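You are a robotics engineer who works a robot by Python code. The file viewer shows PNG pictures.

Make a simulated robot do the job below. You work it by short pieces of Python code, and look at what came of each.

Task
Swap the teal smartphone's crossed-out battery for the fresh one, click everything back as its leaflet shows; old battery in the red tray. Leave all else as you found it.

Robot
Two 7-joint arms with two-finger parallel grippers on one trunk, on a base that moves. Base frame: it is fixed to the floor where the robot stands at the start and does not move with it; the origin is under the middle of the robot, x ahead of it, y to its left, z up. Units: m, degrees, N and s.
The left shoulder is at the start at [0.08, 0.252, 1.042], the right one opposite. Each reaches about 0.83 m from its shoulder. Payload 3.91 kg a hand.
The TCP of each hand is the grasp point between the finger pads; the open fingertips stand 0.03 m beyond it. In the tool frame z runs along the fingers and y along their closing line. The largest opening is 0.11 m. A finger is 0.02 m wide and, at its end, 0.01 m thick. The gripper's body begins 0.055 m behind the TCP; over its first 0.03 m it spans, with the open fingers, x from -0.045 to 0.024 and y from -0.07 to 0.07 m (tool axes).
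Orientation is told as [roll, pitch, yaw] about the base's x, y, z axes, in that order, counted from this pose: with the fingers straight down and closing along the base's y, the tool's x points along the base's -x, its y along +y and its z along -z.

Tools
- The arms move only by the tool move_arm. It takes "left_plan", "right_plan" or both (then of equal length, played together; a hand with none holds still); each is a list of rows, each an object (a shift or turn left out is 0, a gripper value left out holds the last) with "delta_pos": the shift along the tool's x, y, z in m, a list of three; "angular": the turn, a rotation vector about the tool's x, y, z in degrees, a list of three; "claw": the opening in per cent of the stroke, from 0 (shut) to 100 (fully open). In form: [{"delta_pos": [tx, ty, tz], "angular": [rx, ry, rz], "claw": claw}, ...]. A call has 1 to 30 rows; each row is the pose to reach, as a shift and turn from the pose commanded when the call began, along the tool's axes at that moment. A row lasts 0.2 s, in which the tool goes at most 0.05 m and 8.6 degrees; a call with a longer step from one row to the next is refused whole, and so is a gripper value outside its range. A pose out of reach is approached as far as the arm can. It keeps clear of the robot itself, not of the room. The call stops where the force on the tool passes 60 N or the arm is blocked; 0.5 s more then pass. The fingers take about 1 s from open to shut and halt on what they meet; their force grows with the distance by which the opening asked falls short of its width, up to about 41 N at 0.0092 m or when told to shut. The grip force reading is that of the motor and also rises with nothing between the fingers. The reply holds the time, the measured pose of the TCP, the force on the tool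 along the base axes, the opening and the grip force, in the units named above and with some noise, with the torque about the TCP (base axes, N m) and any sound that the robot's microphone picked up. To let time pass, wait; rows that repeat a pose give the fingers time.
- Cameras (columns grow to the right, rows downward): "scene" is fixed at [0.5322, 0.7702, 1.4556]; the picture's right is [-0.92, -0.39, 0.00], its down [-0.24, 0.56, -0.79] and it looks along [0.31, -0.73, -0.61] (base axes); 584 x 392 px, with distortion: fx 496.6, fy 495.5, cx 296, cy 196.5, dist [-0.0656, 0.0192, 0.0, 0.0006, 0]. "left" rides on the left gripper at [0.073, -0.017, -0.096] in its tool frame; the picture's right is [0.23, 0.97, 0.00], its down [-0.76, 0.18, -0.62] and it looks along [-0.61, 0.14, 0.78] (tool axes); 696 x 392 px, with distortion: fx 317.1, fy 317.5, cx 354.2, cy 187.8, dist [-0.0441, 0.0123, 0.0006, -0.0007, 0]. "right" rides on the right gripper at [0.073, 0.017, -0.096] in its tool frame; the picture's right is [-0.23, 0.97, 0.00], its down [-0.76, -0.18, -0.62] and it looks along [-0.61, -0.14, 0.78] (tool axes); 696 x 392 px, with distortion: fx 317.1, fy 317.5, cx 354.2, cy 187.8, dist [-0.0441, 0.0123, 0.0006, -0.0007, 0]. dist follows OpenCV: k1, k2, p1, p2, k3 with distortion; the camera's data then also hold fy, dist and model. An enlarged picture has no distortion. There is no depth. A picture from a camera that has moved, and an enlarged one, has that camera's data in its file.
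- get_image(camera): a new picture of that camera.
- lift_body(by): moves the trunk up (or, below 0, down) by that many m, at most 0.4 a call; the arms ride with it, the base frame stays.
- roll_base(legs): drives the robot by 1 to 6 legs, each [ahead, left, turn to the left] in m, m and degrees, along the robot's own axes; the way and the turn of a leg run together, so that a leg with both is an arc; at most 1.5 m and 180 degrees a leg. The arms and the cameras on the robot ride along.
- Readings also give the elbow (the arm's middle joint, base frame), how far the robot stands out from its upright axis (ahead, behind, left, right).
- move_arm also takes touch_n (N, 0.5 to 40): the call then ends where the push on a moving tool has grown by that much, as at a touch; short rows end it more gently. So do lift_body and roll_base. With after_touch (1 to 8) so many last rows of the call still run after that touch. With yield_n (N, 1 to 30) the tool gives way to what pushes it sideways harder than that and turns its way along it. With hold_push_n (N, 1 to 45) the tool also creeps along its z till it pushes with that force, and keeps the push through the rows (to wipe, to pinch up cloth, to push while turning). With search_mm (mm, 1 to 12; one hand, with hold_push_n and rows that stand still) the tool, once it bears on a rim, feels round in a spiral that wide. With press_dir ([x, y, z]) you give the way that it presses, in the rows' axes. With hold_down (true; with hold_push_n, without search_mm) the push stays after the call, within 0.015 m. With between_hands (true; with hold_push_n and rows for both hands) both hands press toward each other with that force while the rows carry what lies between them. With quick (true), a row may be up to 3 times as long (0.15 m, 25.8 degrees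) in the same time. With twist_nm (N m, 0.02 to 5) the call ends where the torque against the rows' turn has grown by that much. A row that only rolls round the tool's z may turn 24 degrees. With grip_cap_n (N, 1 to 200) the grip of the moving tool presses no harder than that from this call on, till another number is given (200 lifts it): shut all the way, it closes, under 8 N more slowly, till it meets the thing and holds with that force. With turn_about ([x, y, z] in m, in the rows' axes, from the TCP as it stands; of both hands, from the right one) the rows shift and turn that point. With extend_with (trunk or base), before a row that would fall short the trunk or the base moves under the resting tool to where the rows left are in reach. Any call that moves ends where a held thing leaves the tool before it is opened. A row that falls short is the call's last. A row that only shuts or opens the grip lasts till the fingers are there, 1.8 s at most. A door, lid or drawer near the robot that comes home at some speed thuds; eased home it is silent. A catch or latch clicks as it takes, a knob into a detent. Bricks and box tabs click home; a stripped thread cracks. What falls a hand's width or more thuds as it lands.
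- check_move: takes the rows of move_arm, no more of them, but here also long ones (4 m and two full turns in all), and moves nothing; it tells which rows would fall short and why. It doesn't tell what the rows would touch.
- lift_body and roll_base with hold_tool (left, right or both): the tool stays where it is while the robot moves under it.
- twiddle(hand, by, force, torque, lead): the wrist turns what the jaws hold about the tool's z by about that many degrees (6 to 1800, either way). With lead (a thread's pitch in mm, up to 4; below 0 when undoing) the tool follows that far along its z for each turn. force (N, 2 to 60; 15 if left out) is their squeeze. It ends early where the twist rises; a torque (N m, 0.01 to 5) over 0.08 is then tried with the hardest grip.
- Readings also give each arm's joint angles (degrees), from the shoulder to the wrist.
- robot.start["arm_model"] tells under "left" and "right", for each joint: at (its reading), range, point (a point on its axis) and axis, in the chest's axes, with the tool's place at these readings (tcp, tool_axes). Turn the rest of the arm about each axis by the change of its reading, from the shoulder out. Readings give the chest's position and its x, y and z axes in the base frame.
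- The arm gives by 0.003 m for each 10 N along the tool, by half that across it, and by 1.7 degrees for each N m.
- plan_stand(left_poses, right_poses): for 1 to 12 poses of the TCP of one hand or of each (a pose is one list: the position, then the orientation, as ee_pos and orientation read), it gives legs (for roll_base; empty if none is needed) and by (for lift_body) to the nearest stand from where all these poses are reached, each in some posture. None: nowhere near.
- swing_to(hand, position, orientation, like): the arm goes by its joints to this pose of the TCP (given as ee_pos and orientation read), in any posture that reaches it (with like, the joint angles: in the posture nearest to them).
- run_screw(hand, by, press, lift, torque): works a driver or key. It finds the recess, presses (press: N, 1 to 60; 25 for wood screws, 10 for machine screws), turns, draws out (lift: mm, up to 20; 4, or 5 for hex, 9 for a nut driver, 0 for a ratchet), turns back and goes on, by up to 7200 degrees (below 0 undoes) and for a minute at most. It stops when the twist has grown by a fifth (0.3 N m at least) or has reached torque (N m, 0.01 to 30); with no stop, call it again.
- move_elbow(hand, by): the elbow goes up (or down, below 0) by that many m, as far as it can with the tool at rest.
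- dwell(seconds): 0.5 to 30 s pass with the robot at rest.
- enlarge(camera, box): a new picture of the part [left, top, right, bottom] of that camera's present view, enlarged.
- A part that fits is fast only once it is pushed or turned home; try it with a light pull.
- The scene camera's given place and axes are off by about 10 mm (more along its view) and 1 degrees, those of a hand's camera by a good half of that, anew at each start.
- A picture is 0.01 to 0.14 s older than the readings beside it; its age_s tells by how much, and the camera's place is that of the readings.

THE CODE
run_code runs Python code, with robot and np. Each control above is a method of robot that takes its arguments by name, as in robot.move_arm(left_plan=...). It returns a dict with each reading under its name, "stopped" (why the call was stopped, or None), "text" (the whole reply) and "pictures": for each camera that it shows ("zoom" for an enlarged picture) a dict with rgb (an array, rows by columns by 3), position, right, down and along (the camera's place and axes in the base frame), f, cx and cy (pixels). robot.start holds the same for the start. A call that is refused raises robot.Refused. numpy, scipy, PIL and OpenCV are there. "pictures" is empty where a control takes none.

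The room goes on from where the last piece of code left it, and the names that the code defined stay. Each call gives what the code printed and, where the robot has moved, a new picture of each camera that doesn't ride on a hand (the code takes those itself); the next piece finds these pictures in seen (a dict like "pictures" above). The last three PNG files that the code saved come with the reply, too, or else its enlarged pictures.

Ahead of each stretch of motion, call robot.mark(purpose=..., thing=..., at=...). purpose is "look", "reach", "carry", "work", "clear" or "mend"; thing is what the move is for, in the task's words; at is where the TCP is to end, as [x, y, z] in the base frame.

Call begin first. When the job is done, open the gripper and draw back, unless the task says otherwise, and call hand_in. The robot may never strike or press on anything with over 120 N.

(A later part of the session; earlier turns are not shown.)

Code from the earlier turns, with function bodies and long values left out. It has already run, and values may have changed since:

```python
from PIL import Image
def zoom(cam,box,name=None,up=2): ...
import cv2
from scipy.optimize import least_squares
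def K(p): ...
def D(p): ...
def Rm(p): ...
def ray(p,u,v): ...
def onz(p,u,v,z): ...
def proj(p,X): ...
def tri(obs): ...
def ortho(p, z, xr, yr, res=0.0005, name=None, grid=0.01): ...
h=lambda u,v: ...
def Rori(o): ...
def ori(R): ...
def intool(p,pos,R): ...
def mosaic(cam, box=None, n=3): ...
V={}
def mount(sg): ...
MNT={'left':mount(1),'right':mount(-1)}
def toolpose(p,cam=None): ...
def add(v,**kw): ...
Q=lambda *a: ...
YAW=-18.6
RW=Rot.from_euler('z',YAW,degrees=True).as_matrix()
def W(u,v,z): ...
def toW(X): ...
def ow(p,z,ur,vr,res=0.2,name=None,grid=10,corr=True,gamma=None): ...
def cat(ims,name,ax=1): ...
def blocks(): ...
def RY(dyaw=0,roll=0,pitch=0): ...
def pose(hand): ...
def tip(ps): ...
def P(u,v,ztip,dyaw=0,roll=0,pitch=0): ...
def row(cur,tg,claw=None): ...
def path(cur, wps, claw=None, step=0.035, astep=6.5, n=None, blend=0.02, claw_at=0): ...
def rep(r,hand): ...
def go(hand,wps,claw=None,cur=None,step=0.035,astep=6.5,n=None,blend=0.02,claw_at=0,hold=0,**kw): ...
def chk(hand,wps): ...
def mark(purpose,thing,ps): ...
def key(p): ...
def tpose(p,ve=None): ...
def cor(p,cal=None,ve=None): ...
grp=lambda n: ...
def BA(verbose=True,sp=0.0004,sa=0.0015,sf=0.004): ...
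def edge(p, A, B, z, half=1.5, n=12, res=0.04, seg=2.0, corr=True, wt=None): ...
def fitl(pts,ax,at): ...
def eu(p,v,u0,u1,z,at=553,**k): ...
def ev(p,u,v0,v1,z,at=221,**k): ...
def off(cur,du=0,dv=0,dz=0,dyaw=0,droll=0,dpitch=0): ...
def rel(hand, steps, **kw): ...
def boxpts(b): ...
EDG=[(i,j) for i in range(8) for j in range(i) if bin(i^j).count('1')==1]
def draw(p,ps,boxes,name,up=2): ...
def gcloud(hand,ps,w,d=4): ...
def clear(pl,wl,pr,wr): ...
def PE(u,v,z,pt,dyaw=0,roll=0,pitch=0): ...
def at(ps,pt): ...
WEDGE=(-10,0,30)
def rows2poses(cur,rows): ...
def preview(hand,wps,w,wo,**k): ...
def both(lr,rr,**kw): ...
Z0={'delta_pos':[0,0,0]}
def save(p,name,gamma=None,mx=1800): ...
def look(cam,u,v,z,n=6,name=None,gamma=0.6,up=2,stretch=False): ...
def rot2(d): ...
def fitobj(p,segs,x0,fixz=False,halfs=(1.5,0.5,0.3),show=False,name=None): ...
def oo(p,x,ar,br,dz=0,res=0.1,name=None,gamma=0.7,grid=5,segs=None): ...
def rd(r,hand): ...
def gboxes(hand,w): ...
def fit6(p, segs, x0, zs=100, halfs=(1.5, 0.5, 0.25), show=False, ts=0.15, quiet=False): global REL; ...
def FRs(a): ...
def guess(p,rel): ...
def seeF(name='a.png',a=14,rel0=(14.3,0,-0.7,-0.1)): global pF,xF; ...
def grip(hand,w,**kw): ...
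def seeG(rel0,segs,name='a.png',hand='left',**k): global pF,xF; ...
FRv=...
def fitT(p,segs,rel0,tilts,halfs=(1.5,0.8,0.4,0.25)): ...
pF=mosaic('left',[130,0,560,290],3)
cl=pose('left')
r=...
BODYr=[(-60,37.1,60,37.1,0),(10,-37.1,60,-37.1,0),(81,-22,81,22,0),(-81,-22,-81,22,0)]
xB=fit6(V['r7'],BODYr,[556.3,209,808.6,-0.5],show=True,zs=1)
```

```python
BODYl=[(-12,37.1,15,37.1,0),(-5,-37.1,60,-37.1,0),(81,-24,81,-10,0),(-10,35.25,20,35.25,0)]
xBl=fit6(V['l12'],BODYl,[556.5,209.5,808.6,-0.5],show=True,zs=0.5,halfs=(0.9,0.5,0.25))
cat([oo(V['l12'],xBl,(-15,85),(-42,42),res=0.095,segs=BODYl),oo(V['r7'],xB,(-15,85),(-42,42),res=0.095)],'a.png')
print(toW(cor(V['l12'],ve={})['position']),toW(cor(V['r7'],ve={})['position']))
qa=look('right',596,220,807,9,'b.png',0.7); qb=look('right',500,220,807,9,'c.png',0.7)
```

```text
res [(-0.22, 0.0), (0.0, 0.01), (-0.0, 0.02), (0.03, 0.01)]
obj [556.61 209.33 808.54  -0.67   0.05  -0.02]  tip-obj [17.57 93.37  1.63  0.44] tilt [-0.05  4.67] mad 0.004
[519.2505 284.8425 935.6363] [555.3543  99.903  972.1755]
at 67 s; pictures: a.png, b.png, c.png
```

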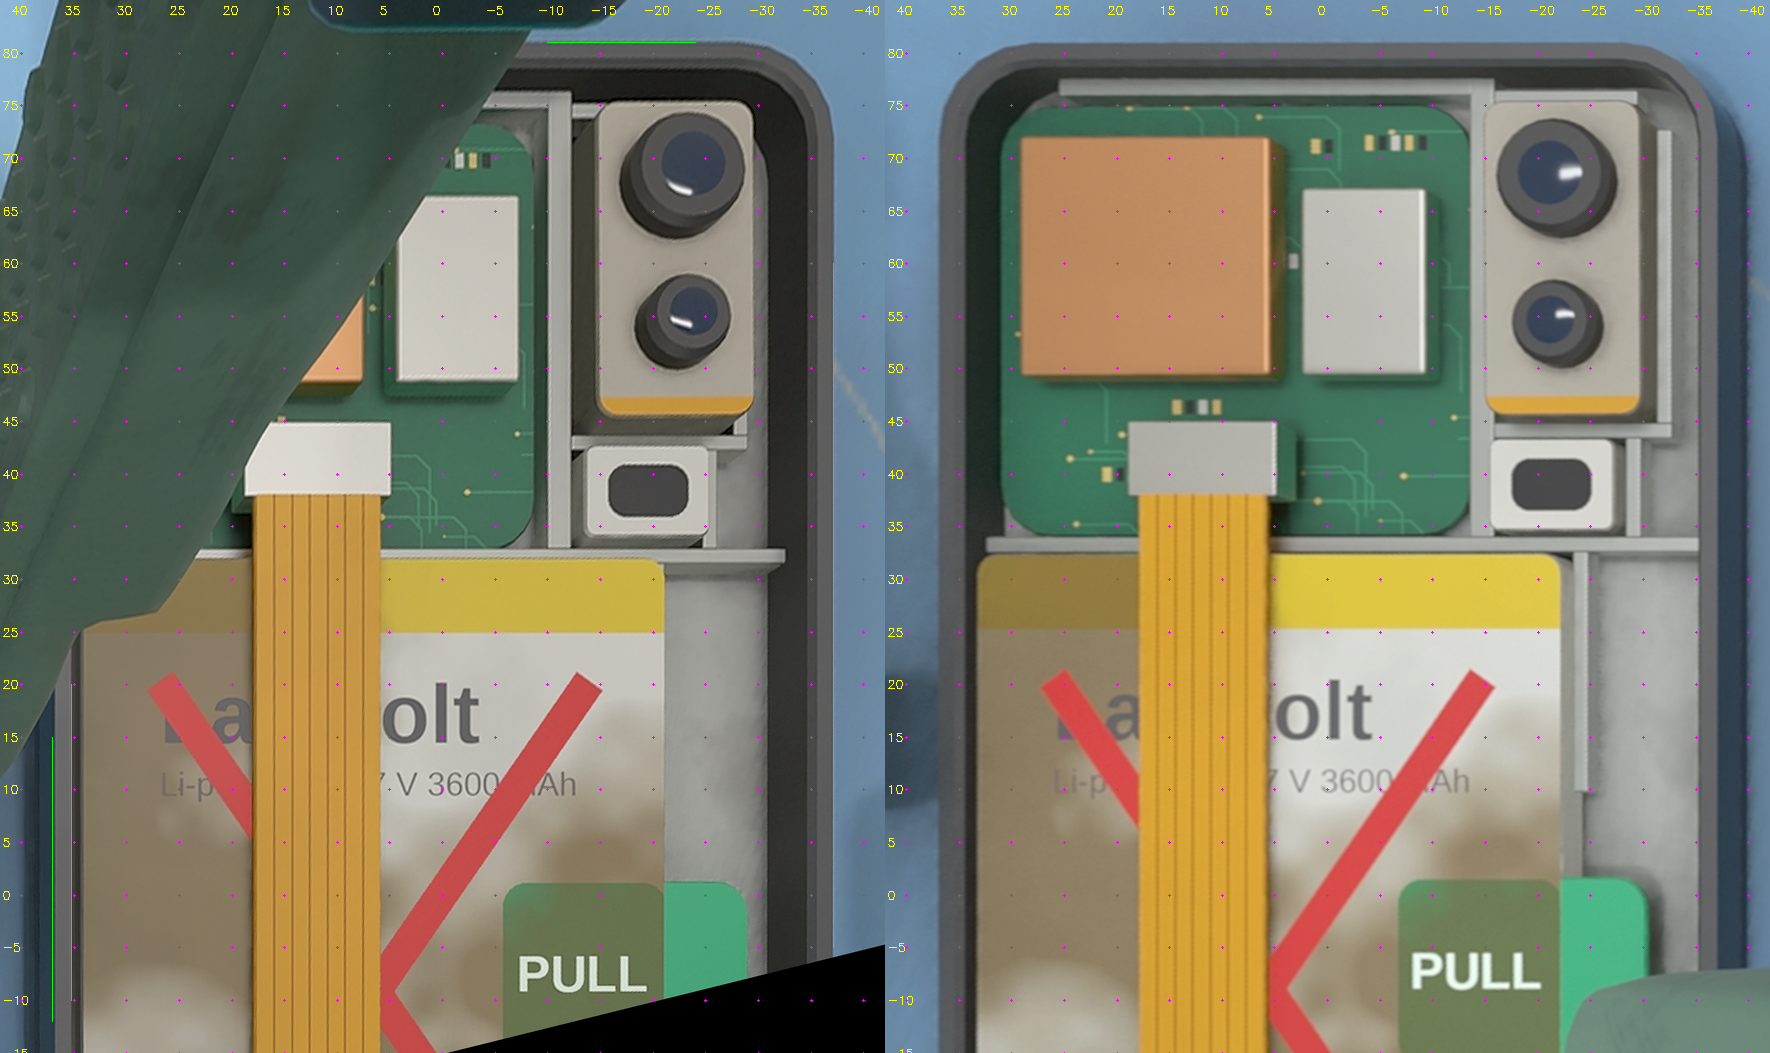

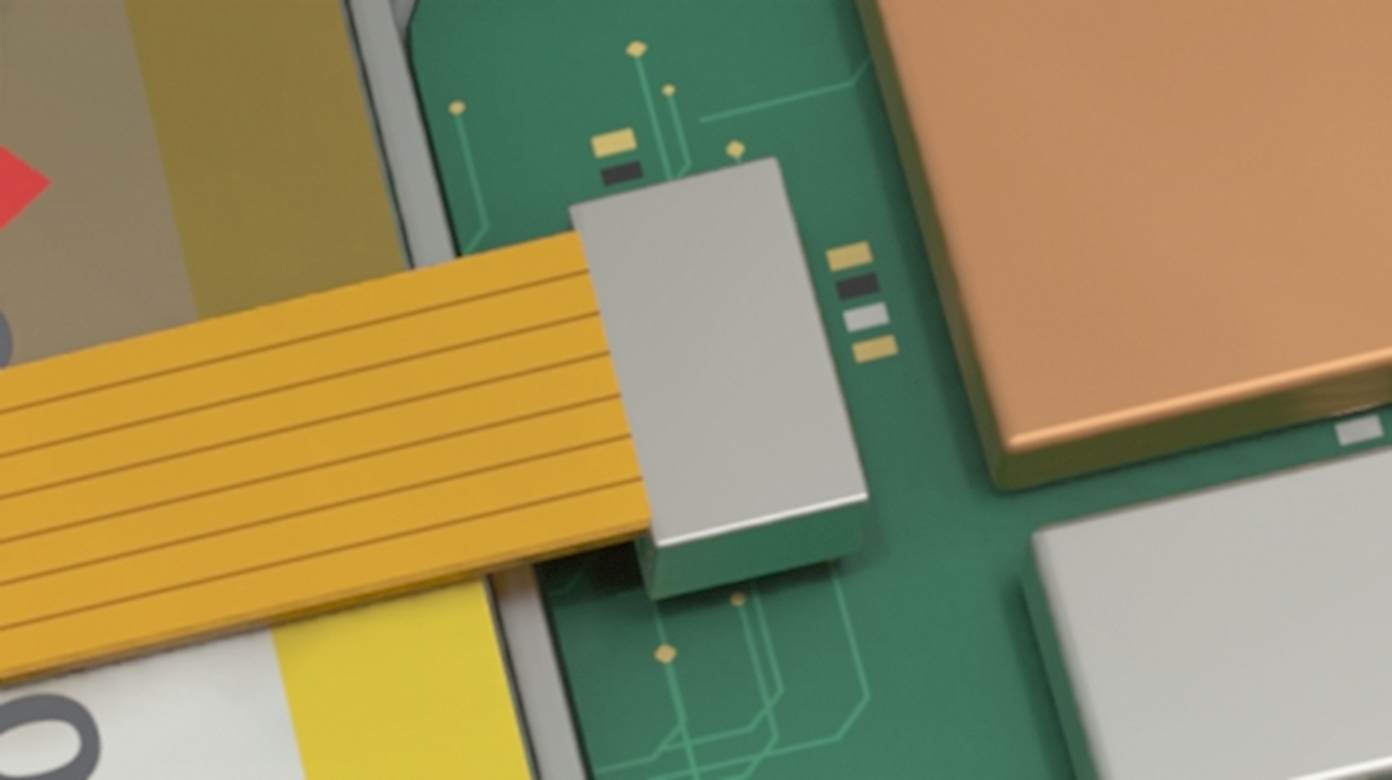

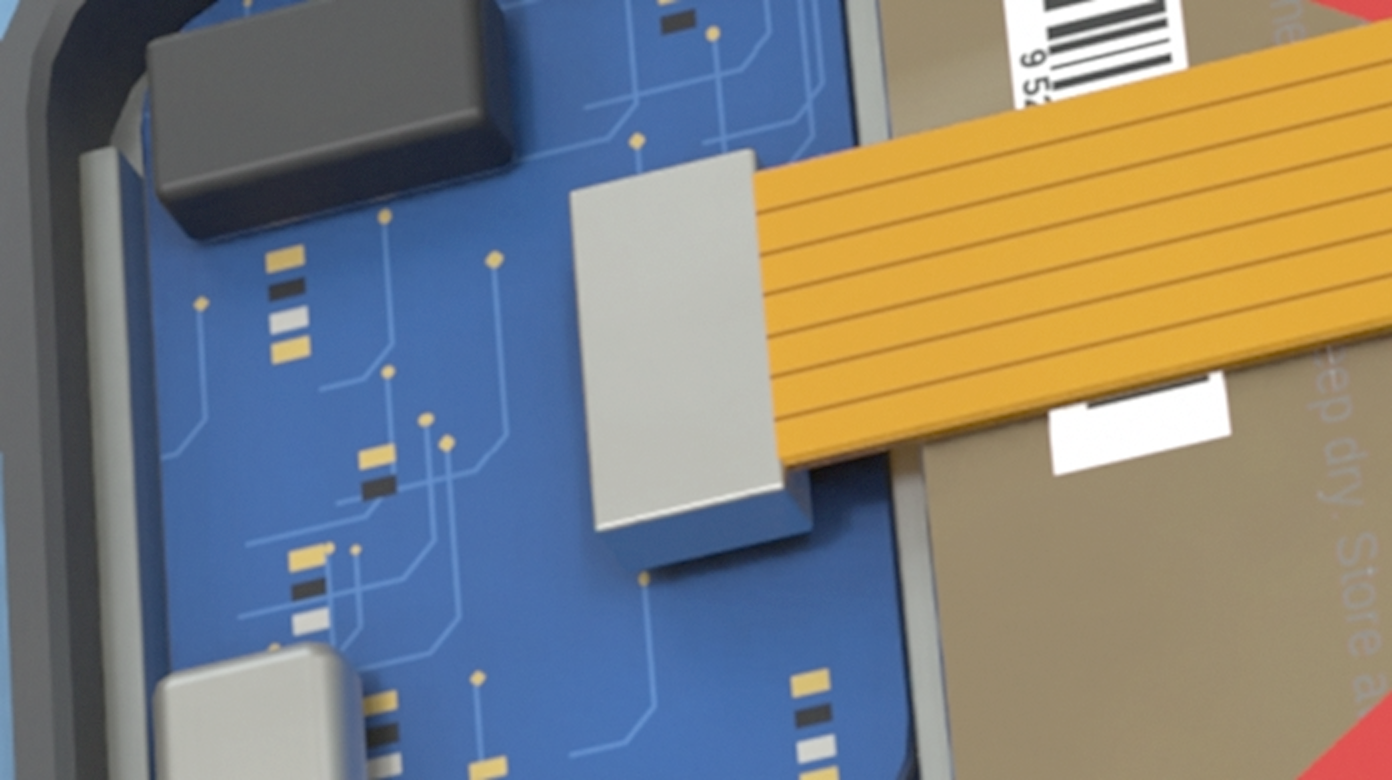

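```python
PH=np.array([555.9,209.2,808.6,-0.58])
def ph(a,b,dz=0): return (*(PH[:2]+rot2(PH[3])@[a,b]),PH[2]+dz)
gF=P(*ph(-7,11.9,-1),-90.58); hF=PE(*ph(-35,27.5,-1),WEDGE,75,0,52)
gB=P(*ph(-7.2,6,-2),-90.58); hB=PE(*ph(-82,13,0),WEDGE,60,0,52)
print(clear(hF,0,gF,110),clear(off(hF,0,0,12),0,gF,110),clear(hF,0,off(gF,0,0,15),104))
print(clear(hB,0,gB,86),clear(off(hB,0,0,10),0,gB,86),clear(hB,0,off(gB,0,0,15),80))
cl=pose('left');cr=pose('right')
wl=[off(cl,0,0,30,3),PE(520,290,850,WEDGE,60,0,42),PE(*ph(-35,31,10),WEDGE,75,0,52)]
wr=[P(548,190,860,-90.5,0,20),P(*ph(-7,11.9,40),-90.58),P(*ph(-7,11.9,10),-90.58)]
chk('left',wl+[hF,hB]); chk('right',wr+[gF,P(548,22,812,-90),P(515,93,812,-90),P(720,5,812,-90)])
def preview2(cl,lr,wl_,cr,rr,wr_):
    n=max(len(lr),len(rr)); a=rows2poses(cl,lr+[lr[-1]]*(n-len(lr))); b=rows2poses(cr,rr+[rr[-1]]*(n-len(rr)))
    print('n',len(lr),len(rr),'clear',[float(clear(x,wl_,y,wr_)[0]) for x,y in zip(a,b)]); print('lowL',[int(gcloud('left',x,wl_,10)[:,2].min()) for x in a]); print('lowR',[int(gcloud('right',x,wr_,10)[:,2].min()) for x in b])
lr=path(cl,wl,claw=0,claw_at=3,astep=7.5,step=0.025); rr=path(cr,wr,claw=110,n=len(lr))
preview2(cl,lr,0,cr,rr,110); preview2(cl,lr,79,cr,rr,110)
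```

```text
(np.float64(0.6), array([557., 315., 946.]), array([557., 315., 946.])) (np.float64(0.3), array([557., 315., 958.]), array([557., 315., 958.])) (np.float64(0.4), array([557., 287., 939.]), array([557., 287., 939.]))
(np.float64(0.5), array([528., 245., 963.]), array([528., 244., 963.])) (np.float64(0.5), array([549., 295., 926.]), array([550., 295., 926.])) (np.float64(0.5), array([528., 245., 963.]), array([528., 244., 963.]))
every row is in reach
right hand would fall short: row 2, 3, 4, 5 (row 2: the arm would meet the other arm; short by 0.026 m and 13.0 degrees; another posture of the arm reaches the last pose; with extend_with the robot looks for a place from which the rows are in reach)
n 14 14 clear [96.0, 101.6, 103.9, 92.8, 75.5, 57.0, 39.3, 23.0, 9.7, 0.7, 0.5, 0.5, 0.2, 0.6]
lowL [817, 832, 837, 839, 840, 842, 843, 844, 845, 845, 842, 830, 821, 818]
lowR [843, 844, 846, 847, 849, 851, 852, 853, 853, 852, 849, 841, 825, 818]
n 14 14 clear [86.2, 82.5, 77.6, 73.5, 70.1, 57.0, 39.3, 23.0, 9.7, 0.7, 0.5, 0.5, 0.2, 0.6]
lowL [817, 831, 835, 837, 837, 838, 840, 841, 843, 843, 841, 830, 821, 818]
lowR [843, 844, 846, 847, 849, 851, 852, 853, 853, 852, 849, 841, 825, 818]
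at 67 s; pictures: scene
```

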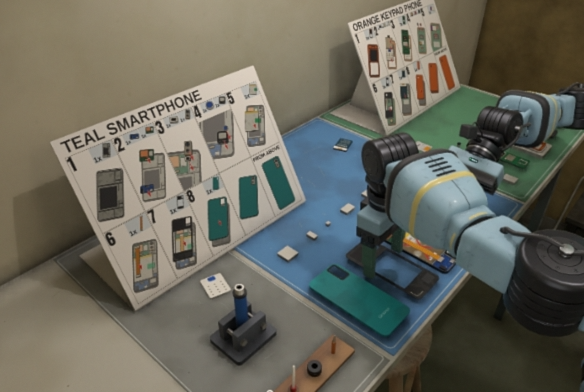

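```python
for y,t in((100,52),(105,52),(110,52),(110,55),(120,52)):
    hF=PE(*ph(-35,27,-1),WEDGE,y,0,t)
    print(y,t,clear(hF,0,gF,110),clear(off(hF,0,0,12),0,gF,110)[0],clear(hF,0,off(gF,0,0,15),104)[0])
for y,a in((110,-82),(120,-82),(135,-80)):
    hB=PE(*ph(a,13,0),WEDGE,y,0,52)
    print(y,clear(hB,0,gB,86),clear(off(hB,0,0,10),0,gB,86)[0],clear(hB,0,off(gB,0,0,15),80)[0])
hF=PE(*ph(-35,27,-1),WEDGE,105,0,52)
wl=[off(cl,0,0,30,3),PE(520,290,850,WEDGE,85,0,42),PE(*ph(-35,31,10),WEDGE,105,0,52)]
chk('left',wl+[hF,hB])
```

```text
100 52 (np.float64(0.8), array([550., 283., 962.]), array([550., 283., 962.])) 0.5 0.4
105 52 (np.float64(0.6), array([544., 276., 955.]), array([545., 276., 956.])) 1.6 0.6
110 52 (np.float64(1.0), array([544., 279., 955.]), array([545., 279., 956.])) 3.0 1.0
110 55 (np.float64(2.1), array([543., 282., 959.]), array([545., 283., 960.])) 6.7 2.1
120 52 (np.float64(6.2), array([539., 278., 961.]), array([545., 279., 960.])) 9.4 6.2
110 (np.float64(2.6), array([489., 215., 824.]), array([490., 216., 827.])) 1.4 7.7
120 (np.float64(1.5), array([488., 220., 826.]), array([490., 220., 827.])) 1.6 8.2
135 (np.float64(1.1), array([491., 224., 826.]), array([490., 223., 827.])) 0.2 5.4
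every row is in reach
at 67 s; pictures: scene
```

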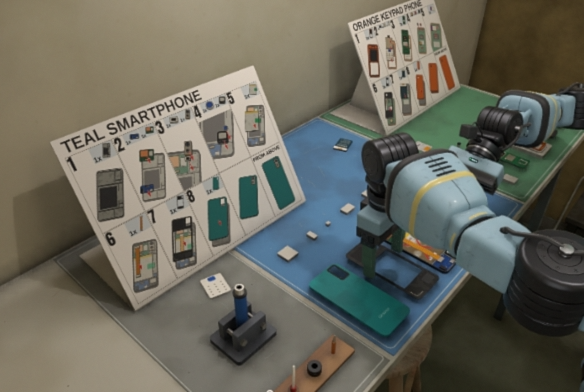

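```python
cr=pose('right')
c=at(cr,(60,10,-100)); zs=look('scene',*c,n=7)
draw(zs,cr,gboxes('right',0)[2:4],'a.png'); draw(zs,cr,[],'b.png')
```

```text
at 67 s; pictures: a.png, b.png
```

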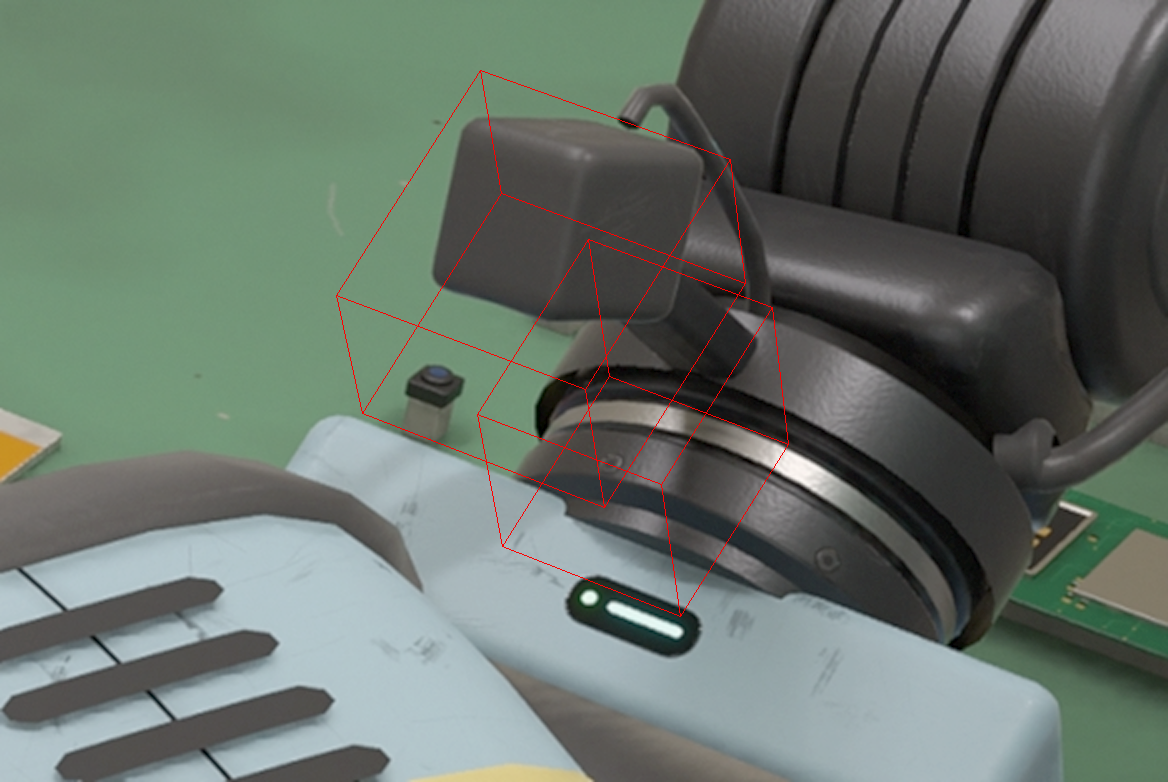

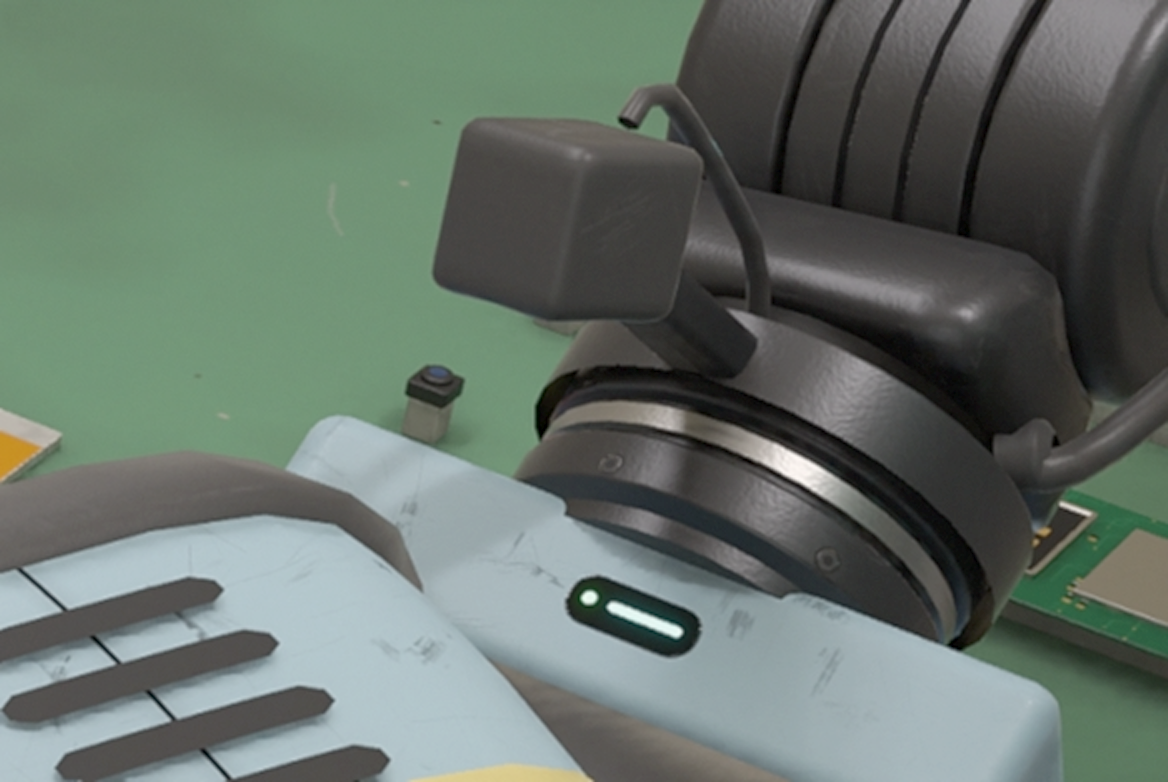

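```python
def boxcloud(b,d):
    g=np.stack(np.meshgrid(*[np.linspace(l,h_,int((h_-l)/d)+2) for l,h_ in b],indexing='ij'),-1)
    m=np.ones(g.shape[:3],bool); m[1:-1,1:-1,1:-1]=False; return g[m]
def gcloud(hand,ps,w,d=3):
    B=gboxes(hand,w); out=[boxcloud(b,d) for i,b in enumerate(B) if i not in(2,3,4)]
    t,M=MNT[hand]; out.append(t*1000+boxcloud(((-13,13),(-13,13),(-26,2)),d)@M.T)
    e=t*1000-12*M[:,2]; s0=np.r_[e[:2]*0.4,-120]
    out+= [s0+(e-s0)*f+boxcloud(((-6,6),)*3,6) for f in np.linspace(0,1,8)]
    th=np.linspace(0,2*np.pi,60); out+=[np.c_[37*np.cos(th),37*np.sin(th),np.full(60,z)] for z in range(-160,-99,4)]
    return toW(ps[0]+np.concatenate(out)/1000@ps[1].T)
im=cv2.resize(np.asarray(zs['rgb']).astype(np.uint8),None,fx=2,fy=2)
t,M=MNT['right']; uv=proj(cor(zs),cr[0]+(t+boxpts(((-13,13),(-13,13),(-26,2)))@M.T)@cr[1].T)*2
for i,j in EDG: cv2.line(im,tuple(int(a) for a in uv[i]),tuple(int(a) for a in uv[j]),(255,0,0),1)
Image.fromarray(im).save('a.png')
for y,t in((105,52),(110,52),(110,55),(115,53)):
    hF=PE(*ph(-35,27,-1),WEDGE,y,0,t)
    print(y,t,clear(hF,0,gF,110),clear(off(hF,0,0,12),0,gF,110)[0],clear(hF,0,off(gF,0,0,15),104)[0])
for y,a in((110,-86),(120,-86),(135,-84)):
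    hB=PE(*ph(a,13,0),WEDGE,y,0,52)
    print(y,clear(hB,0,gB,86),clear(off(hB,0,0,10),0,gB,86)[0],clear(hB,0,off(gB,0,0,15),80)[0])
wl=[off(cl,0,0,30,3),PE(515,290,850,WEDGE,92,0,43),PE(*ph(-35,31,10),WEDGE,110,0,53)]
lr=path(cl,wl,claw=0,claw_at=3,astep=7.5,step=0.025); rr=[Z0]*3+path(cr,wr,claw=110,n=len(lr)-3)
for q in rr: q.setdefault('angular',[0,0,0])
preview2(cl,lr,0,cr,rr,110)
print(robot.check_move(left_plan=lr,right_plan=rr)['text'])
```

```text
105 52 (np.float64(11.1), array([505., 235., 836.]), array([494., 233., 836.])) 11.1 8.6
110 52 (np.float64(10.8), array([504., 236., 838.]), array([494., 233., 839.])) 10.7 8.3
110 55 (np.float64(10.7), array([504., 237., 834.]), array([494., 233., 833.])) 10.8 8.3
115 53 (np.float64(10.1), array([503., 237., 840.]), array([494., 233., 839.])) 10.1 7.9
110 (np.float64(5.7), array([485., 215., 824.]), array([490., 216., 827.])) 5.3 10.6
120 (np.float64(4.7), array([486., 218., 824.]), array([490., 219., 827.])) 4.2 12.1
135 (np.float64(2.7), array([489., 222., 824.]), array([490., 221., 827.])) 1.8 9.4
n 18 18 clear [97.8, 107.1, 114.3, 118.4, 120.0, 119.2, 105.2, 91.2, 77.9, 65.1, 53.3, 42.4, 31.7, 20.8, 13.9, 12.2, 13.8, 12.2]
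lowL [817, 831, 836, 838, 839, 840, 840, 841, 842, 843, 844, 845, 845, 844, 840, 828, 821, 818]
lowR [843, 843, 843, 843, 844, 845, 847, 848, 850, 852, 853, 853, 853, 851, 849, 840, 824, 818]
every row is in reach
at 67 s; pictures: scene, a.png
```

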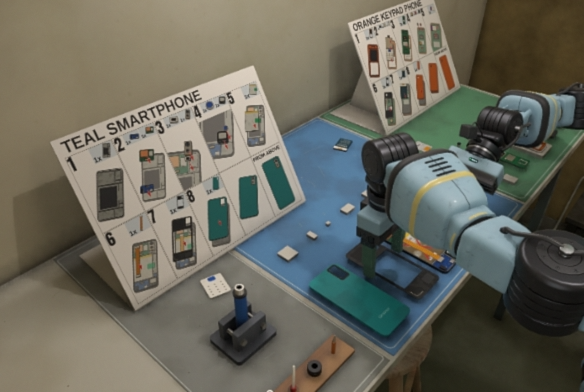

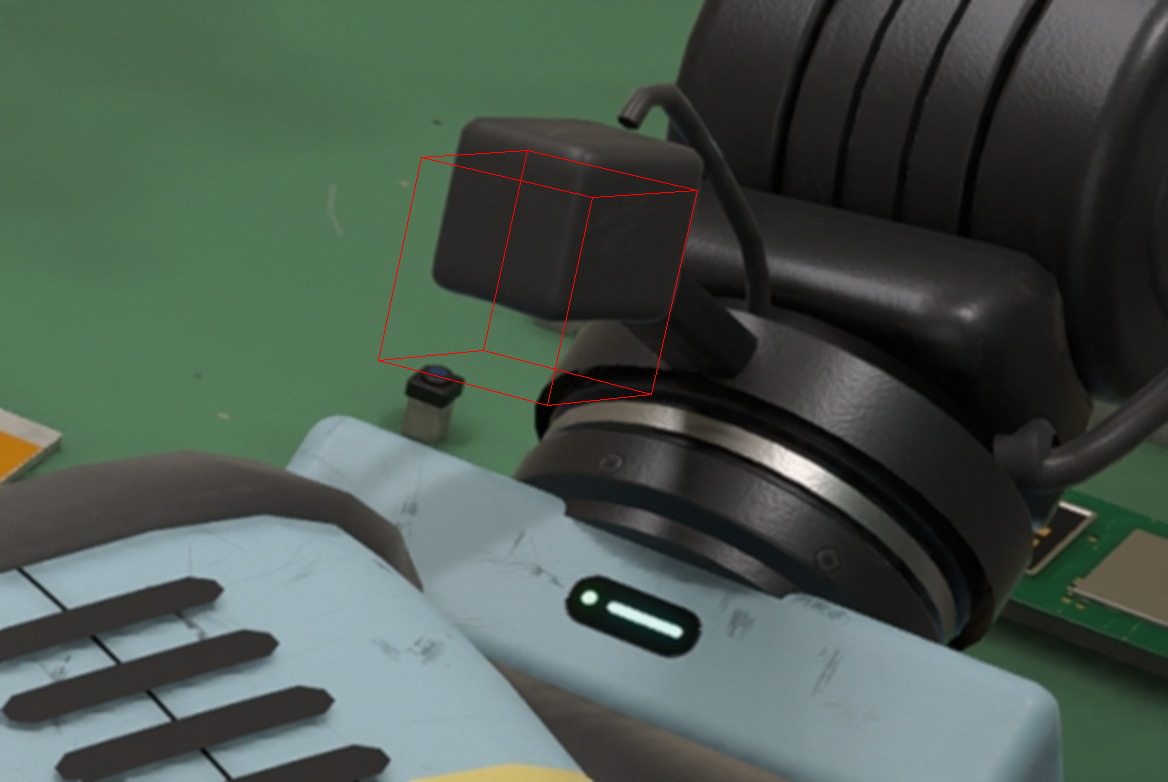

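```python
def gcloud(hand,ps,w,d=3):
    B=gboxes(hand,w); out=[boxcloud(b,d) for i,b in enumerate(B) if i not in(2,3,4)]
    t,M=MNT[hand]; out.append(t*1000+boxcloud(((-14,14),(-14,14),(-34,0)),d)@M.T)
    e=t*1000-18*M[:,2]; s0=np.r_[e[:2]*0.4,-120]
    out+= [s0+(e-s0)*f+boxcloud(((-6,6),)*3,6) for f in np.linspace(0,1,8)]
    th=np.linspace(0,2*np.pi,60); out+=[np.c_[37*np.cos(th),37*np.sin(th),np.full(60,z)] for z in range(-160,-99,4)]
    return toW(ps[0]+np.concatenate(out)/1000@ps[1].T)
wl=[off(cl,0,0,30,3),PE(515,290,850,WEDGE,94,0,43),PE(*ph(-35,31,9),WEDGE,112,0,53)]
lr=path(cl,wl,claw=0,claw_at=3,astep=7.5,step=0.025); rr=[Z0]*3+path(cr,wr,claw=110,n=len(lr)-3)
c=min(clear(a,0,b,110)[0] for a,b in zip(rows2poses(cl,lr),rows2poses(cr,rr))); print(c)
if c>7:
    mark('reach',"teal smartphone's flex cable",gF)
    r=both(lr,rr); print(r['left_joint angles'],r['right_joint angles'],r['left_elbow'],r['right_elbow']); print(at(pose('left'),WEDGE))
    V['r8']=mosaic('right',[60,0,660,300],3); save(V['r8'],'a.png',0.7)
    V['l13']=mosaic('left',[60,0,660,300],3); save(V['l13'],'b.png',0.7)
```

```text
11.3
left t 71.7 tip [522.4  233.31 826.21] ori [  0.23  53.4  112.  ] | read [521.5 233.8 825.3] F [-1.   0.5 -0.4] M [-0.02 -0.01  0.01] w 0.0 g 32.1 stop None
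    {"left joints allow a turn about the tool's z of": [120.0, -280.0], "right joints allow a turn about the tool's z of": [180.0, -160.0]}
right t 71.7 tip [548.36 220.04 820.4 ] ori [  0.34  -0.08 -90.59] | read [548.1 219.7 817.3] F [ 0.3 -0.1 -0.6] M [ 0.03  0.03 -0.05] w 0.1098 g 0.0 stop None
    {"left joints allow a turn about the tool's z of": [120.0, -280.0], "right joints allow a turn about the tool's z of": [180.0, -160.0]}
[99.4, 39.7, -69.7, 92.4, -70.6, 54.8, -48.9] [121.6, -0.6, -87.3, 60.2, -93.2, 91.4, -10.0] [0.3368, 0.4454, 0.9406] [0.412, -0.2184, 1.0329]
[520.1667 238.8339 818.1814]
at 72 s; pictures: scene, a.png, b.png
```

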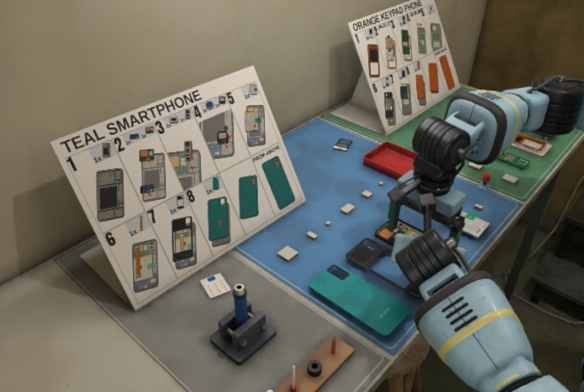

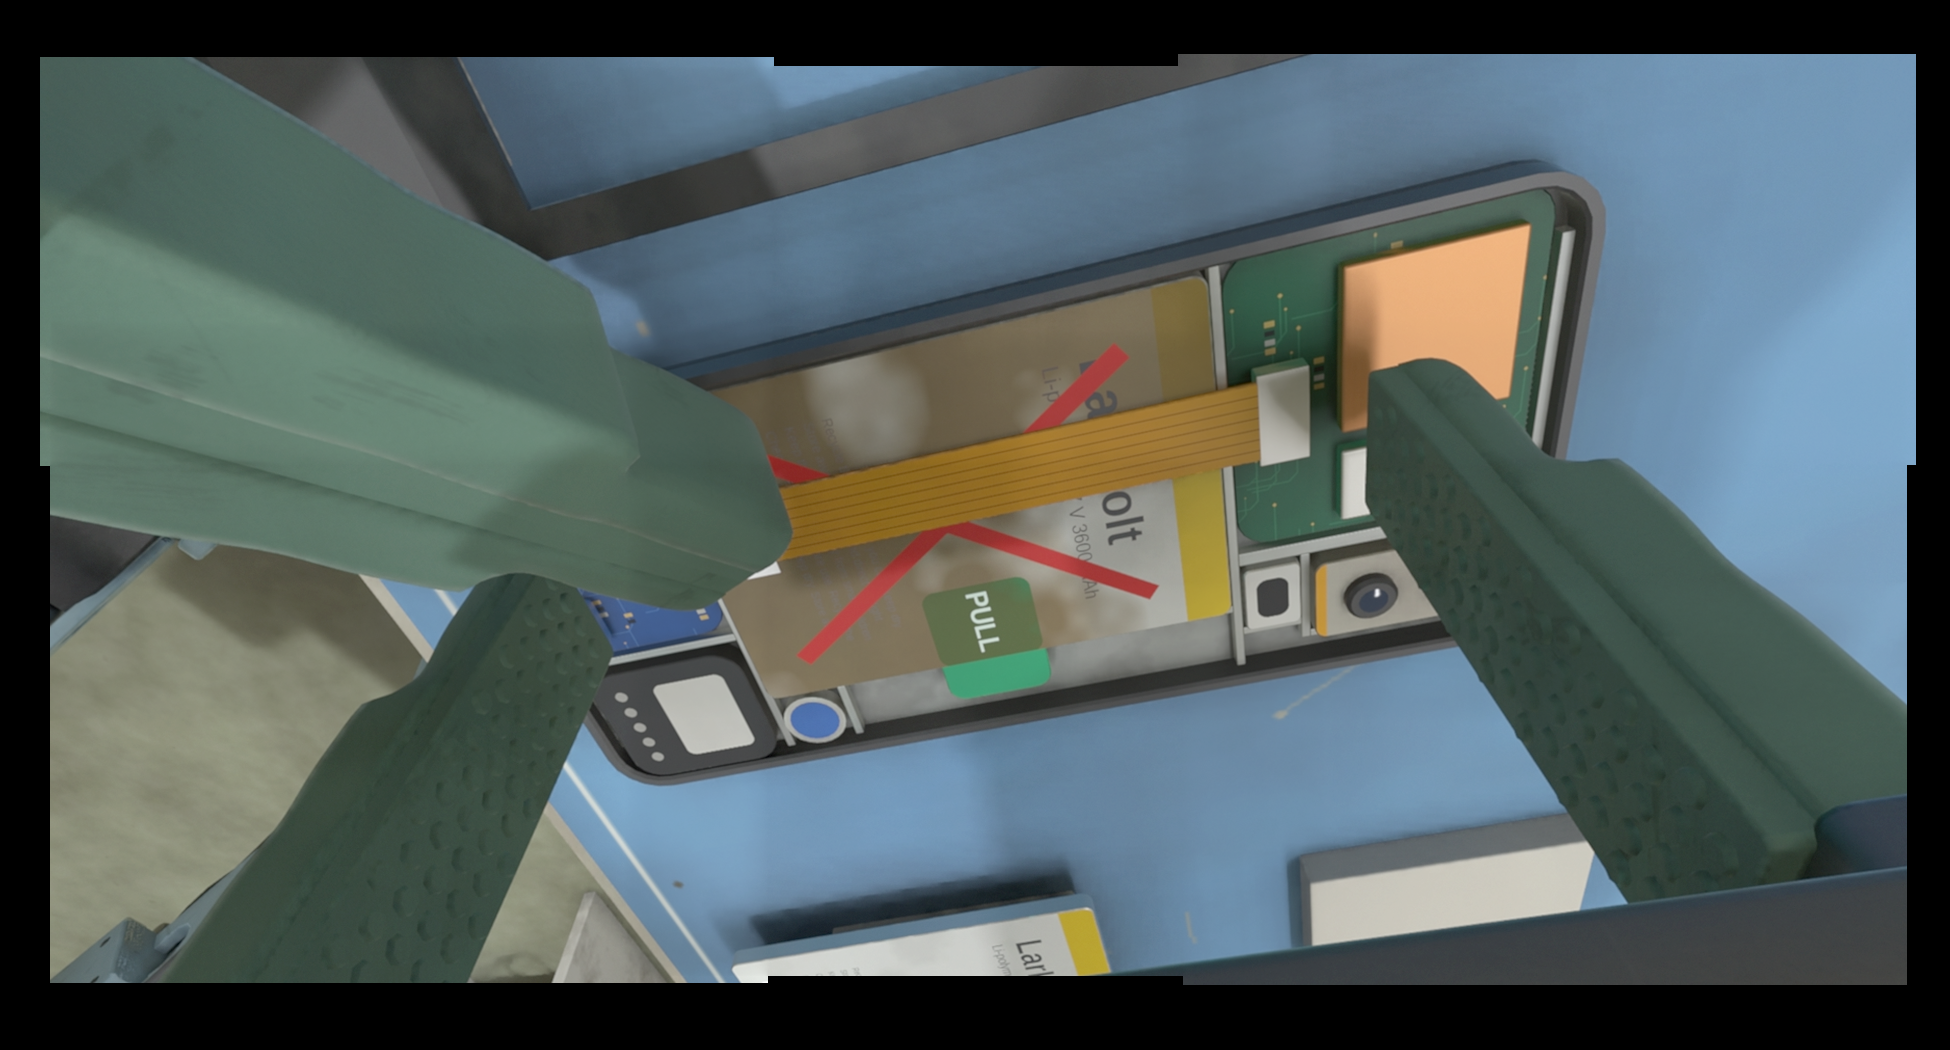

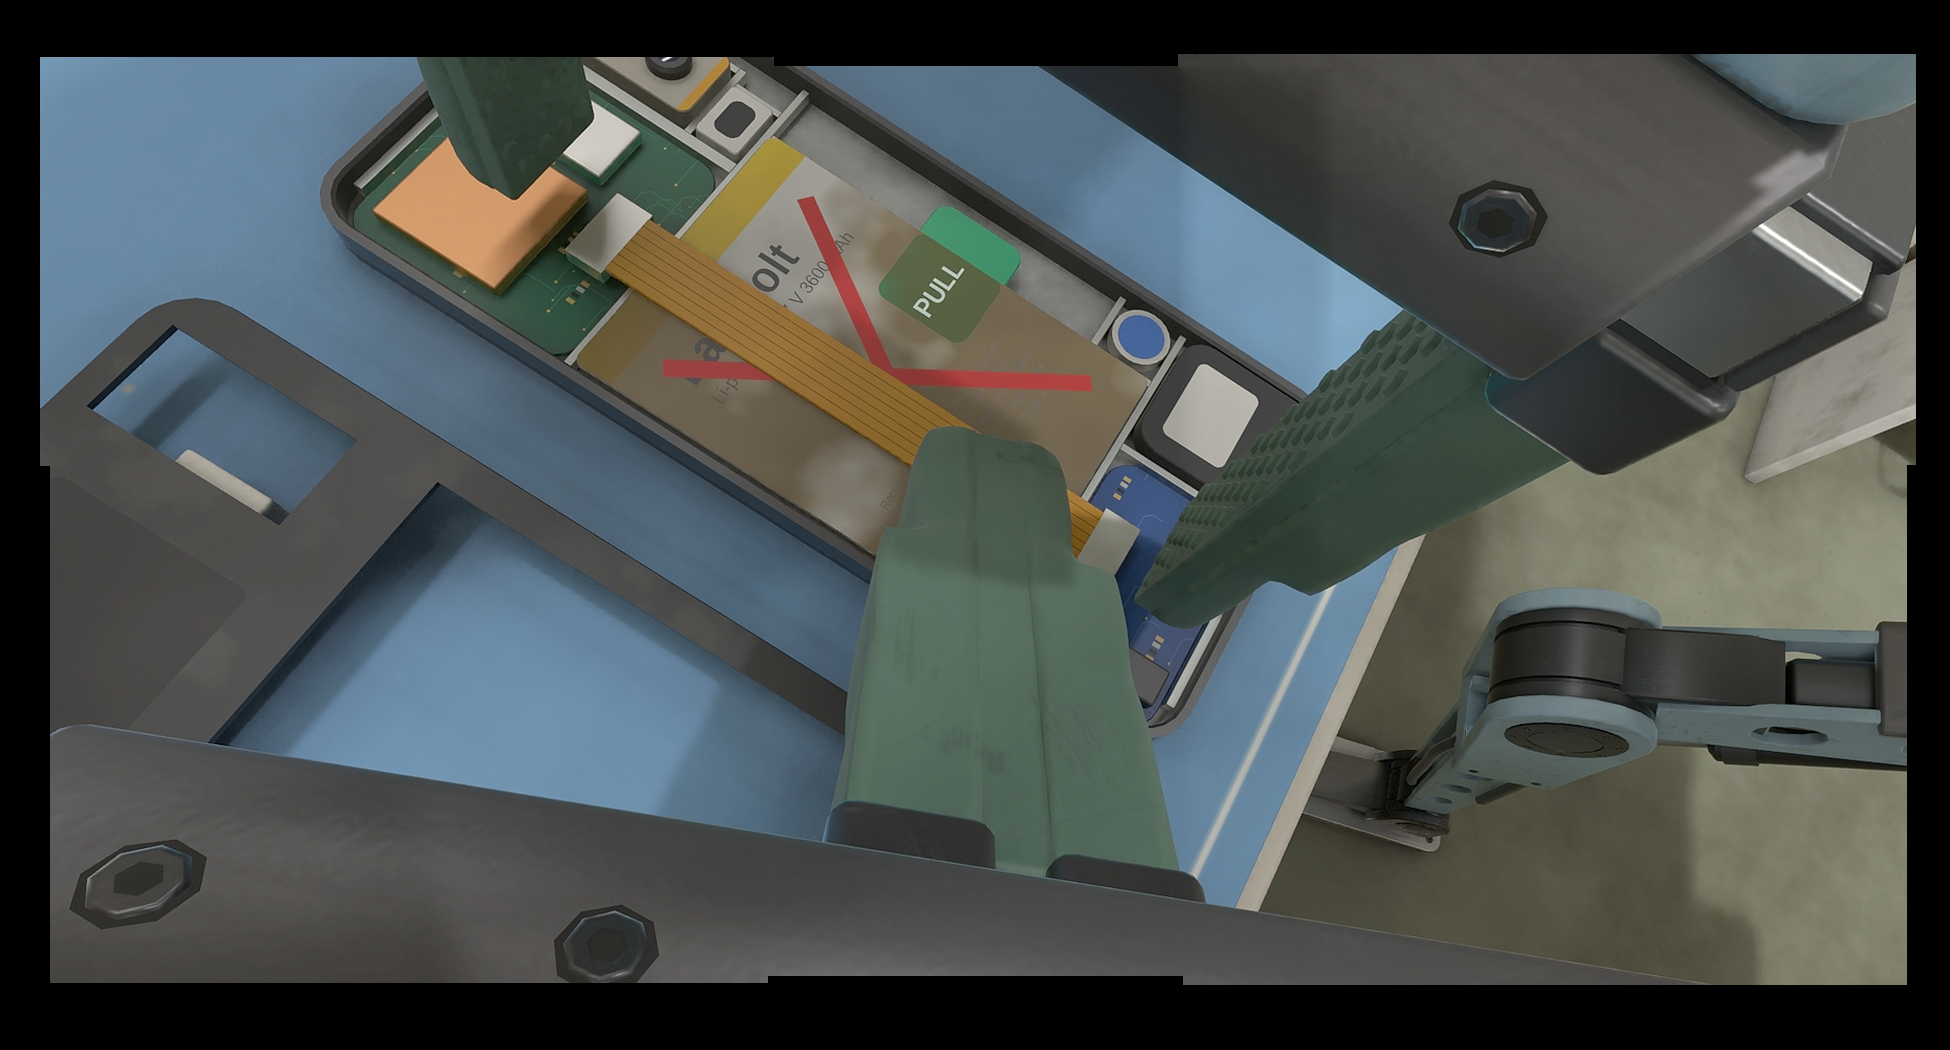

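```python
def o2w(x,q):
    q=np.atleast_2d(q); x=np.r_[x,0,0][:6]
    return np.c_[q[:,:2]@rot2(x[3]).T+x[:2],x[2]+q[:,2]+q[:,:2]@np.radians(x[4:6])]
def w2p(c,X): return proj(c,X@RW.T/1000)
def patch(c,x,q,ha,hb,res=0.08):
    a=np.arange(-round(ha/res),round(ha/res)+1)*res; b=np.arange(-round(hb/res),round(hb/res)+1)*res; A,B=np.meshgrid(a,b,indexing='ij')
    uv=w2p(c,o2w(x,np.c_[A.ravel()+q[0],B.ravel()+q[1],np.full(A.size,q[2])])).reshape(*A.shape,2).astype(np.float32)
    return cv2.GaussianBlur(cv2.remap(np.asarray(c['rgb']).astype(np.uint8),uv[...,0],uv[...,1],cv2.INTER_LINEAR).astype(np.float32),(0,0),1.2)
def match(c,x,m,srch=3.0,res=0.08):
    q,ha,hb,T=m['q'],m['ha'],m['hb'],m['T']
    I=patch(c,x,q,ha+srch,hb+srch); S=cv2.matchTemplate(I,T,cv2.TM_CCOEFF_NORMED); i,j=np.unravel_index(S.argmax(),S.shape)
    if min(i,j)==0 or i==S.shape[0]-1 or j==S.shape[1]-1: return None,0
    sub=lambda l,c_,r_:0.5*(l-r_)/(l-2*c_+r_-1e-12)
    d=np.array([i+sub(*S[i-1:i+2,j])-(S.shape[0]-1)/2,j+sub(*S[i,j-1:j+2])-(S.shape[1]-1)/2])*res
    return w2p(c,o2w(x,np.r_[q[:2]+d,q[2]]))[0],S[i,j]
def mkmodel(p,x,items):
    c=cor(p,ve={}); C=toW(c['position']); out={}
    for nm,(a,b,dz,ha,hb) in items.items():   # a,b as they appear in the top view at height 0
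        X=o2w(x,[a,b,0])[0]; Y=C+(X-C)*(C[2]-X[2]-dz)/(C[2]-X[2]); q=np.r_[(Y[:2]-x[:2])@rot2(x[3]),dz]
        out[nm]=dict(q=q,ha=ha,hb=hb,T=patch(c,x,q,ha,hb))
    return out
ITEMS=dict(flash=(39,-21.3,-1.4,3.5,4.8),spk1=(-54,-15,-1,3,3),spk2=(-65,-30,-1,3,3),spk3=(-54,-30,-1,3,3),spk4=(-65,-15,-1,3,3),dots=(-72,-22.3,-1,2.2,9.5),motor=(-41.2,-30,-1.8,4.2,4.2),
 smd1=(71.3,-6.4,-3.9,1.7,4),smd2=(46.3,12.4,-3.9,1.1,3.4),smd3=(41,23,-3.9,2.5,3),via=(40,-7.2,-3.9,1.5,2.5),via2=(39,-2,-3.9,3,3.5),cam=(48,-22.3,0,1.6,7.6),
 cu1=(71,28,-1.75,2.2,2.2),cu2=(71,6.5,-1.75,2,1.6),si=(66,-8.2,-1.65,2,1.6),
 b1=(-51.6,-4.4,-3.9,1.6,3.3),b2=(-63.5,-4,-3.9,2,3),b3=(-54.5,25.3,-3.9,2.2,2.8),b4=(-69.8,17,-3.9,1.6,3.2),b5=(-65.5,10,-3.9,2.6,3))
MB=mkmodel(V['r7'],xB,ITEMS)
def relto(p,x):
    ps=toolpose(p); t=tip(ps); o=ori(ps[1])-[0,0,YAW]; q=(t[:2]-x[:2])@rot2(x[3]); x=np.r_[x,0,0][:6]
    w=at(ps,WEDGE); qw=(w[:2]-x[:2])@rot2(x[3])
    return np.r_[q,t[2]-x[2]-q@np.radians(x[4:6]),o[2]-x[3]],np.r_[qw,w[2]-x[2]-qw@np.radians(x[4:6])],o
def locate(p,M,x0,thr=0.8,ts=0.15,quiet=False,srch=(3.5,1.0)):
    global REL,WREL,MATCH
    c=cor(p,ve={}); x=np.r_[np.array(x0,float),0,0][:6]; xi=x.copy()
    for s_ in srch:
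        MATCH={k:uv for k,(uv,sc) in ((k,match(c,x,m,s_)) for k,m in M.items()) if sc>thr}
        q=np.array([M[k]['q'] for k in MATCH]); uv=np.array(list(MATCH.values()))
        f=lambda y:np.r_[(w2p(c,o2w(y,q))-uv).ravel(),0.3*y[4:6]/ts,0.3*(y[2]-xi[2])/3]
        x=least_squares(f,x,loss='soft_l1',f_scale=1.0).x; x=least_squares(f,x,loss='cauchy',f_scale=0.7).x
    e=np.linalg.norm(w2p(c,o2w(x,q))-uv,axis=1)
    if p['cam']!='scene':
        REL,WREL,o=relto(p,x)
        if not quiet: print(p['cam'],'obj',x.round(2),'tip-obj',REL.round(2),'wedge',WREL.round(1),'tilt',o[:2].round(2),'n',(e<1.2).sum(),'/',len(e),'med',np.median(e).round(2))
    elif not quiet: print('scene obj',x.round(2),len(e),np.median(e).round(2))
    return x
XS={};MS={}
for k in('r7','l12','r8','l13'):
    XS[k]=locate(V[k],MB,xB if k=='r7' else PH,srch=(3.5,1.5),thr=0.72); MS[k]=dict(MATCH); print(list(MATCH))
```

```text
right obj [554.87 209.13 808.59  -0.59  -0.01  -0.19] tip-obj [-15.08 -55.42  43.22 -89.87] wedge [-15.1 -61.1  35. ] tilt [ 0.06 55.07] n 21 / 21 med 0.02
['flash', 'spk1', 'spk2', 'spk3', 'spk4', 'dots', 'motor', 'smd1', 'smd2', 'smd3', 'via', 'via2', 'cam', 'cu1', 'cu2', 'si', 'b1', 'b2', 'b3', 'b4', 'b5']
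left obj [556.19 209.81 809.17  -0.76  -0.08  -0.11] tip-obj [17.86 92.92  1.2   0.52] wedge [27.8 93.   0.4] tilt [-0.05  4.67] n 5 / 5 med 0.3
['flash', 'smd1', 'via', 'cam', 'si']
right obj [554.56 207.86 810.34  -0.3   -0.19  -0.16] tip-obj [ -6.27  12.14  10.08 -90.29] wedge [-6.3  2.1 10.1] tilt [ 0.34 -0.08] n 9 / 13 med 0.56
['flash', 'spk1', 'spk2', 'spk3', 'spk4', 'dots', 'smd2', 'smd3', 'via', 'cam', 'cu1', 'cu2', 'b2']
left obj [555.95 208.3  808.31  -0.72  -0.72  -0.31] tip-obj [-33.86  24.59  17.6  112.72] wedge [-36.2  30.1   9.6] tilt [ 0.23 53.4 ] n 6 / 10 med 0.77
['flash', 'spk1', 'spk2', 'spk3', 'spk4', 'smd3', 'via', 'cu1', 'b1', 'b4']
at 72 s; pictures: none, as the robot has not moved
```

```python
E8=[(-62,-37.1,58,-37.1,0),(81,0,81,24,0),(-81,-28,-81,-20,0),(38,35.3,68,35.3,0),(38,37.1,68,37.1,0),(45,6,45,18,0)]
XS['r8']=fit6(V['r8'],E8,XS['r8'],show=True,halfs=(0.7,0.4,0.25))
E13=[(-62,-37.1,30,-37.1,0),(81,5,81,24,0),(-15,37.1,68,37.1,0),(38,35.3,68,35.3,0),(-81,10,-81,24,0),(-59,6,-59,16,0)]
XS['l13']=fit6(V['l13'],E13,np.r_[XS['l13'][:4]],show=True,halfs=(0.9,0.6,0.4,0.25))
XS['l12']=xBl; XS['r7']=xB
for k in('l12','r8','l13'):
    c=cor(V[k],ve={}); MS[k]={n:uv for n,(uv,sc) in ((n,match(c,XS[k],m,2.0)) for n,m in MB.items()) if sc>0.7}
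C7=toW(cor(V['r7'],ve={})['position']); C7o=np.r_[(C7[:2]-xB[:2])@rot2(xB[3]),C7[2]-xB[2]]
for n,m in MB.items():
    ds=[]
    for k in('l12','r8','l13'):
        if n in MS[k]:
            c=cor(V[k],ve={}); dv=(C7o-m['q'])/(C7o-m['q'])[2]
            o=least_squares(lambda t:w2p(c,o2w(XS[k],m['q']+t[0]*dv))[0]-MS[k][n],[0.]); ds.append((k,round(m['q'][2]+o.x[0],2),round(np.linalg.norm(o.fun),1)))
    print(n,[(a,float(b),float(c_)) for a,b,c_ in ds]); m['ds']=ds
cat([oo(V[k],XS[k],(-85,85),(-42,42),res=0.14,segs=e) for k,e in(('r8',E8),('l13',E13))],'a.png')
```

```text
res [(-0.0, 0.01), (0.0, 0.01), (-0.01, 0.01), (0.13, 0.0), (-0.04, 0.01), (0.0, 0.03)]
obj [554.51 207.92 810.13  -0.54   0.08  -0.06]  tip-obj [ -6.26  12.06  10.29 -90.05] tilt [ 0.34 -0.08] mad 0.002
   res [(0.0, 0.01), (0.0, 0.01), (-0.01, 0.02), (0.17, 0.06), (0.02, 0.01), (-0.05, 0.04)]
obj [555.69 208.28 808.25  -0.62  -0.03   0.12]  tip-obj [-33.55  24.67  17.89 112.62] tilt [ 0.23 53.4 ] mad 0.008
flash [('l12', -1.39, 0.5), ('r8', -1.45, 0.0), ('l13', -1.46, 0.3)]
spk1 [('r8', -0.44, 0.1), ('l13', -0.48, 0.3)]
spk2 [('r8', -0.41, 0.3), ('l13', -0.48, 0.1)]
spk3 [('r8', -0.41, 0.2), ('l13', -0.49, 0.3)]
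spk4 [('r8', -0.43, 0.2), ('l13', -0.45, 0.0)]
dots [('r8', -0.43, 0.2)]
motor [('r8', -1.8, 0.2), ('l13', -1.88, 0.3)]
smd1 [('l12', -3.96, 0.4)]
smd2 [('r8', -4.06, 0.3)]
smd3 [('r8', -4.03, 0.1), ('l13', -4.11, 0.0)]
via [('l12', -3.97, 0.5), ('r8', -4.06, 0.0), ('l13', -4.11, 0.3)]
via2 []
cam [('l12', 0.09, 0.7), ('r8', -0.02, 0.0)]
cu1 [('r8', -1.52, 1.0), ('l13', -1.61, 0.8)]
cu2 [('r8', -2.0, 1.7)]
si [('l12', -1.72, 0.1)]
b1 [('l13', -4.09, 0.1)]
b2 [('r8', -4.02, 0.1)]
b3 []
b4 [('l13', -4.06, 0.2)]
b5 []
at 72 s; pictures: a.png
```

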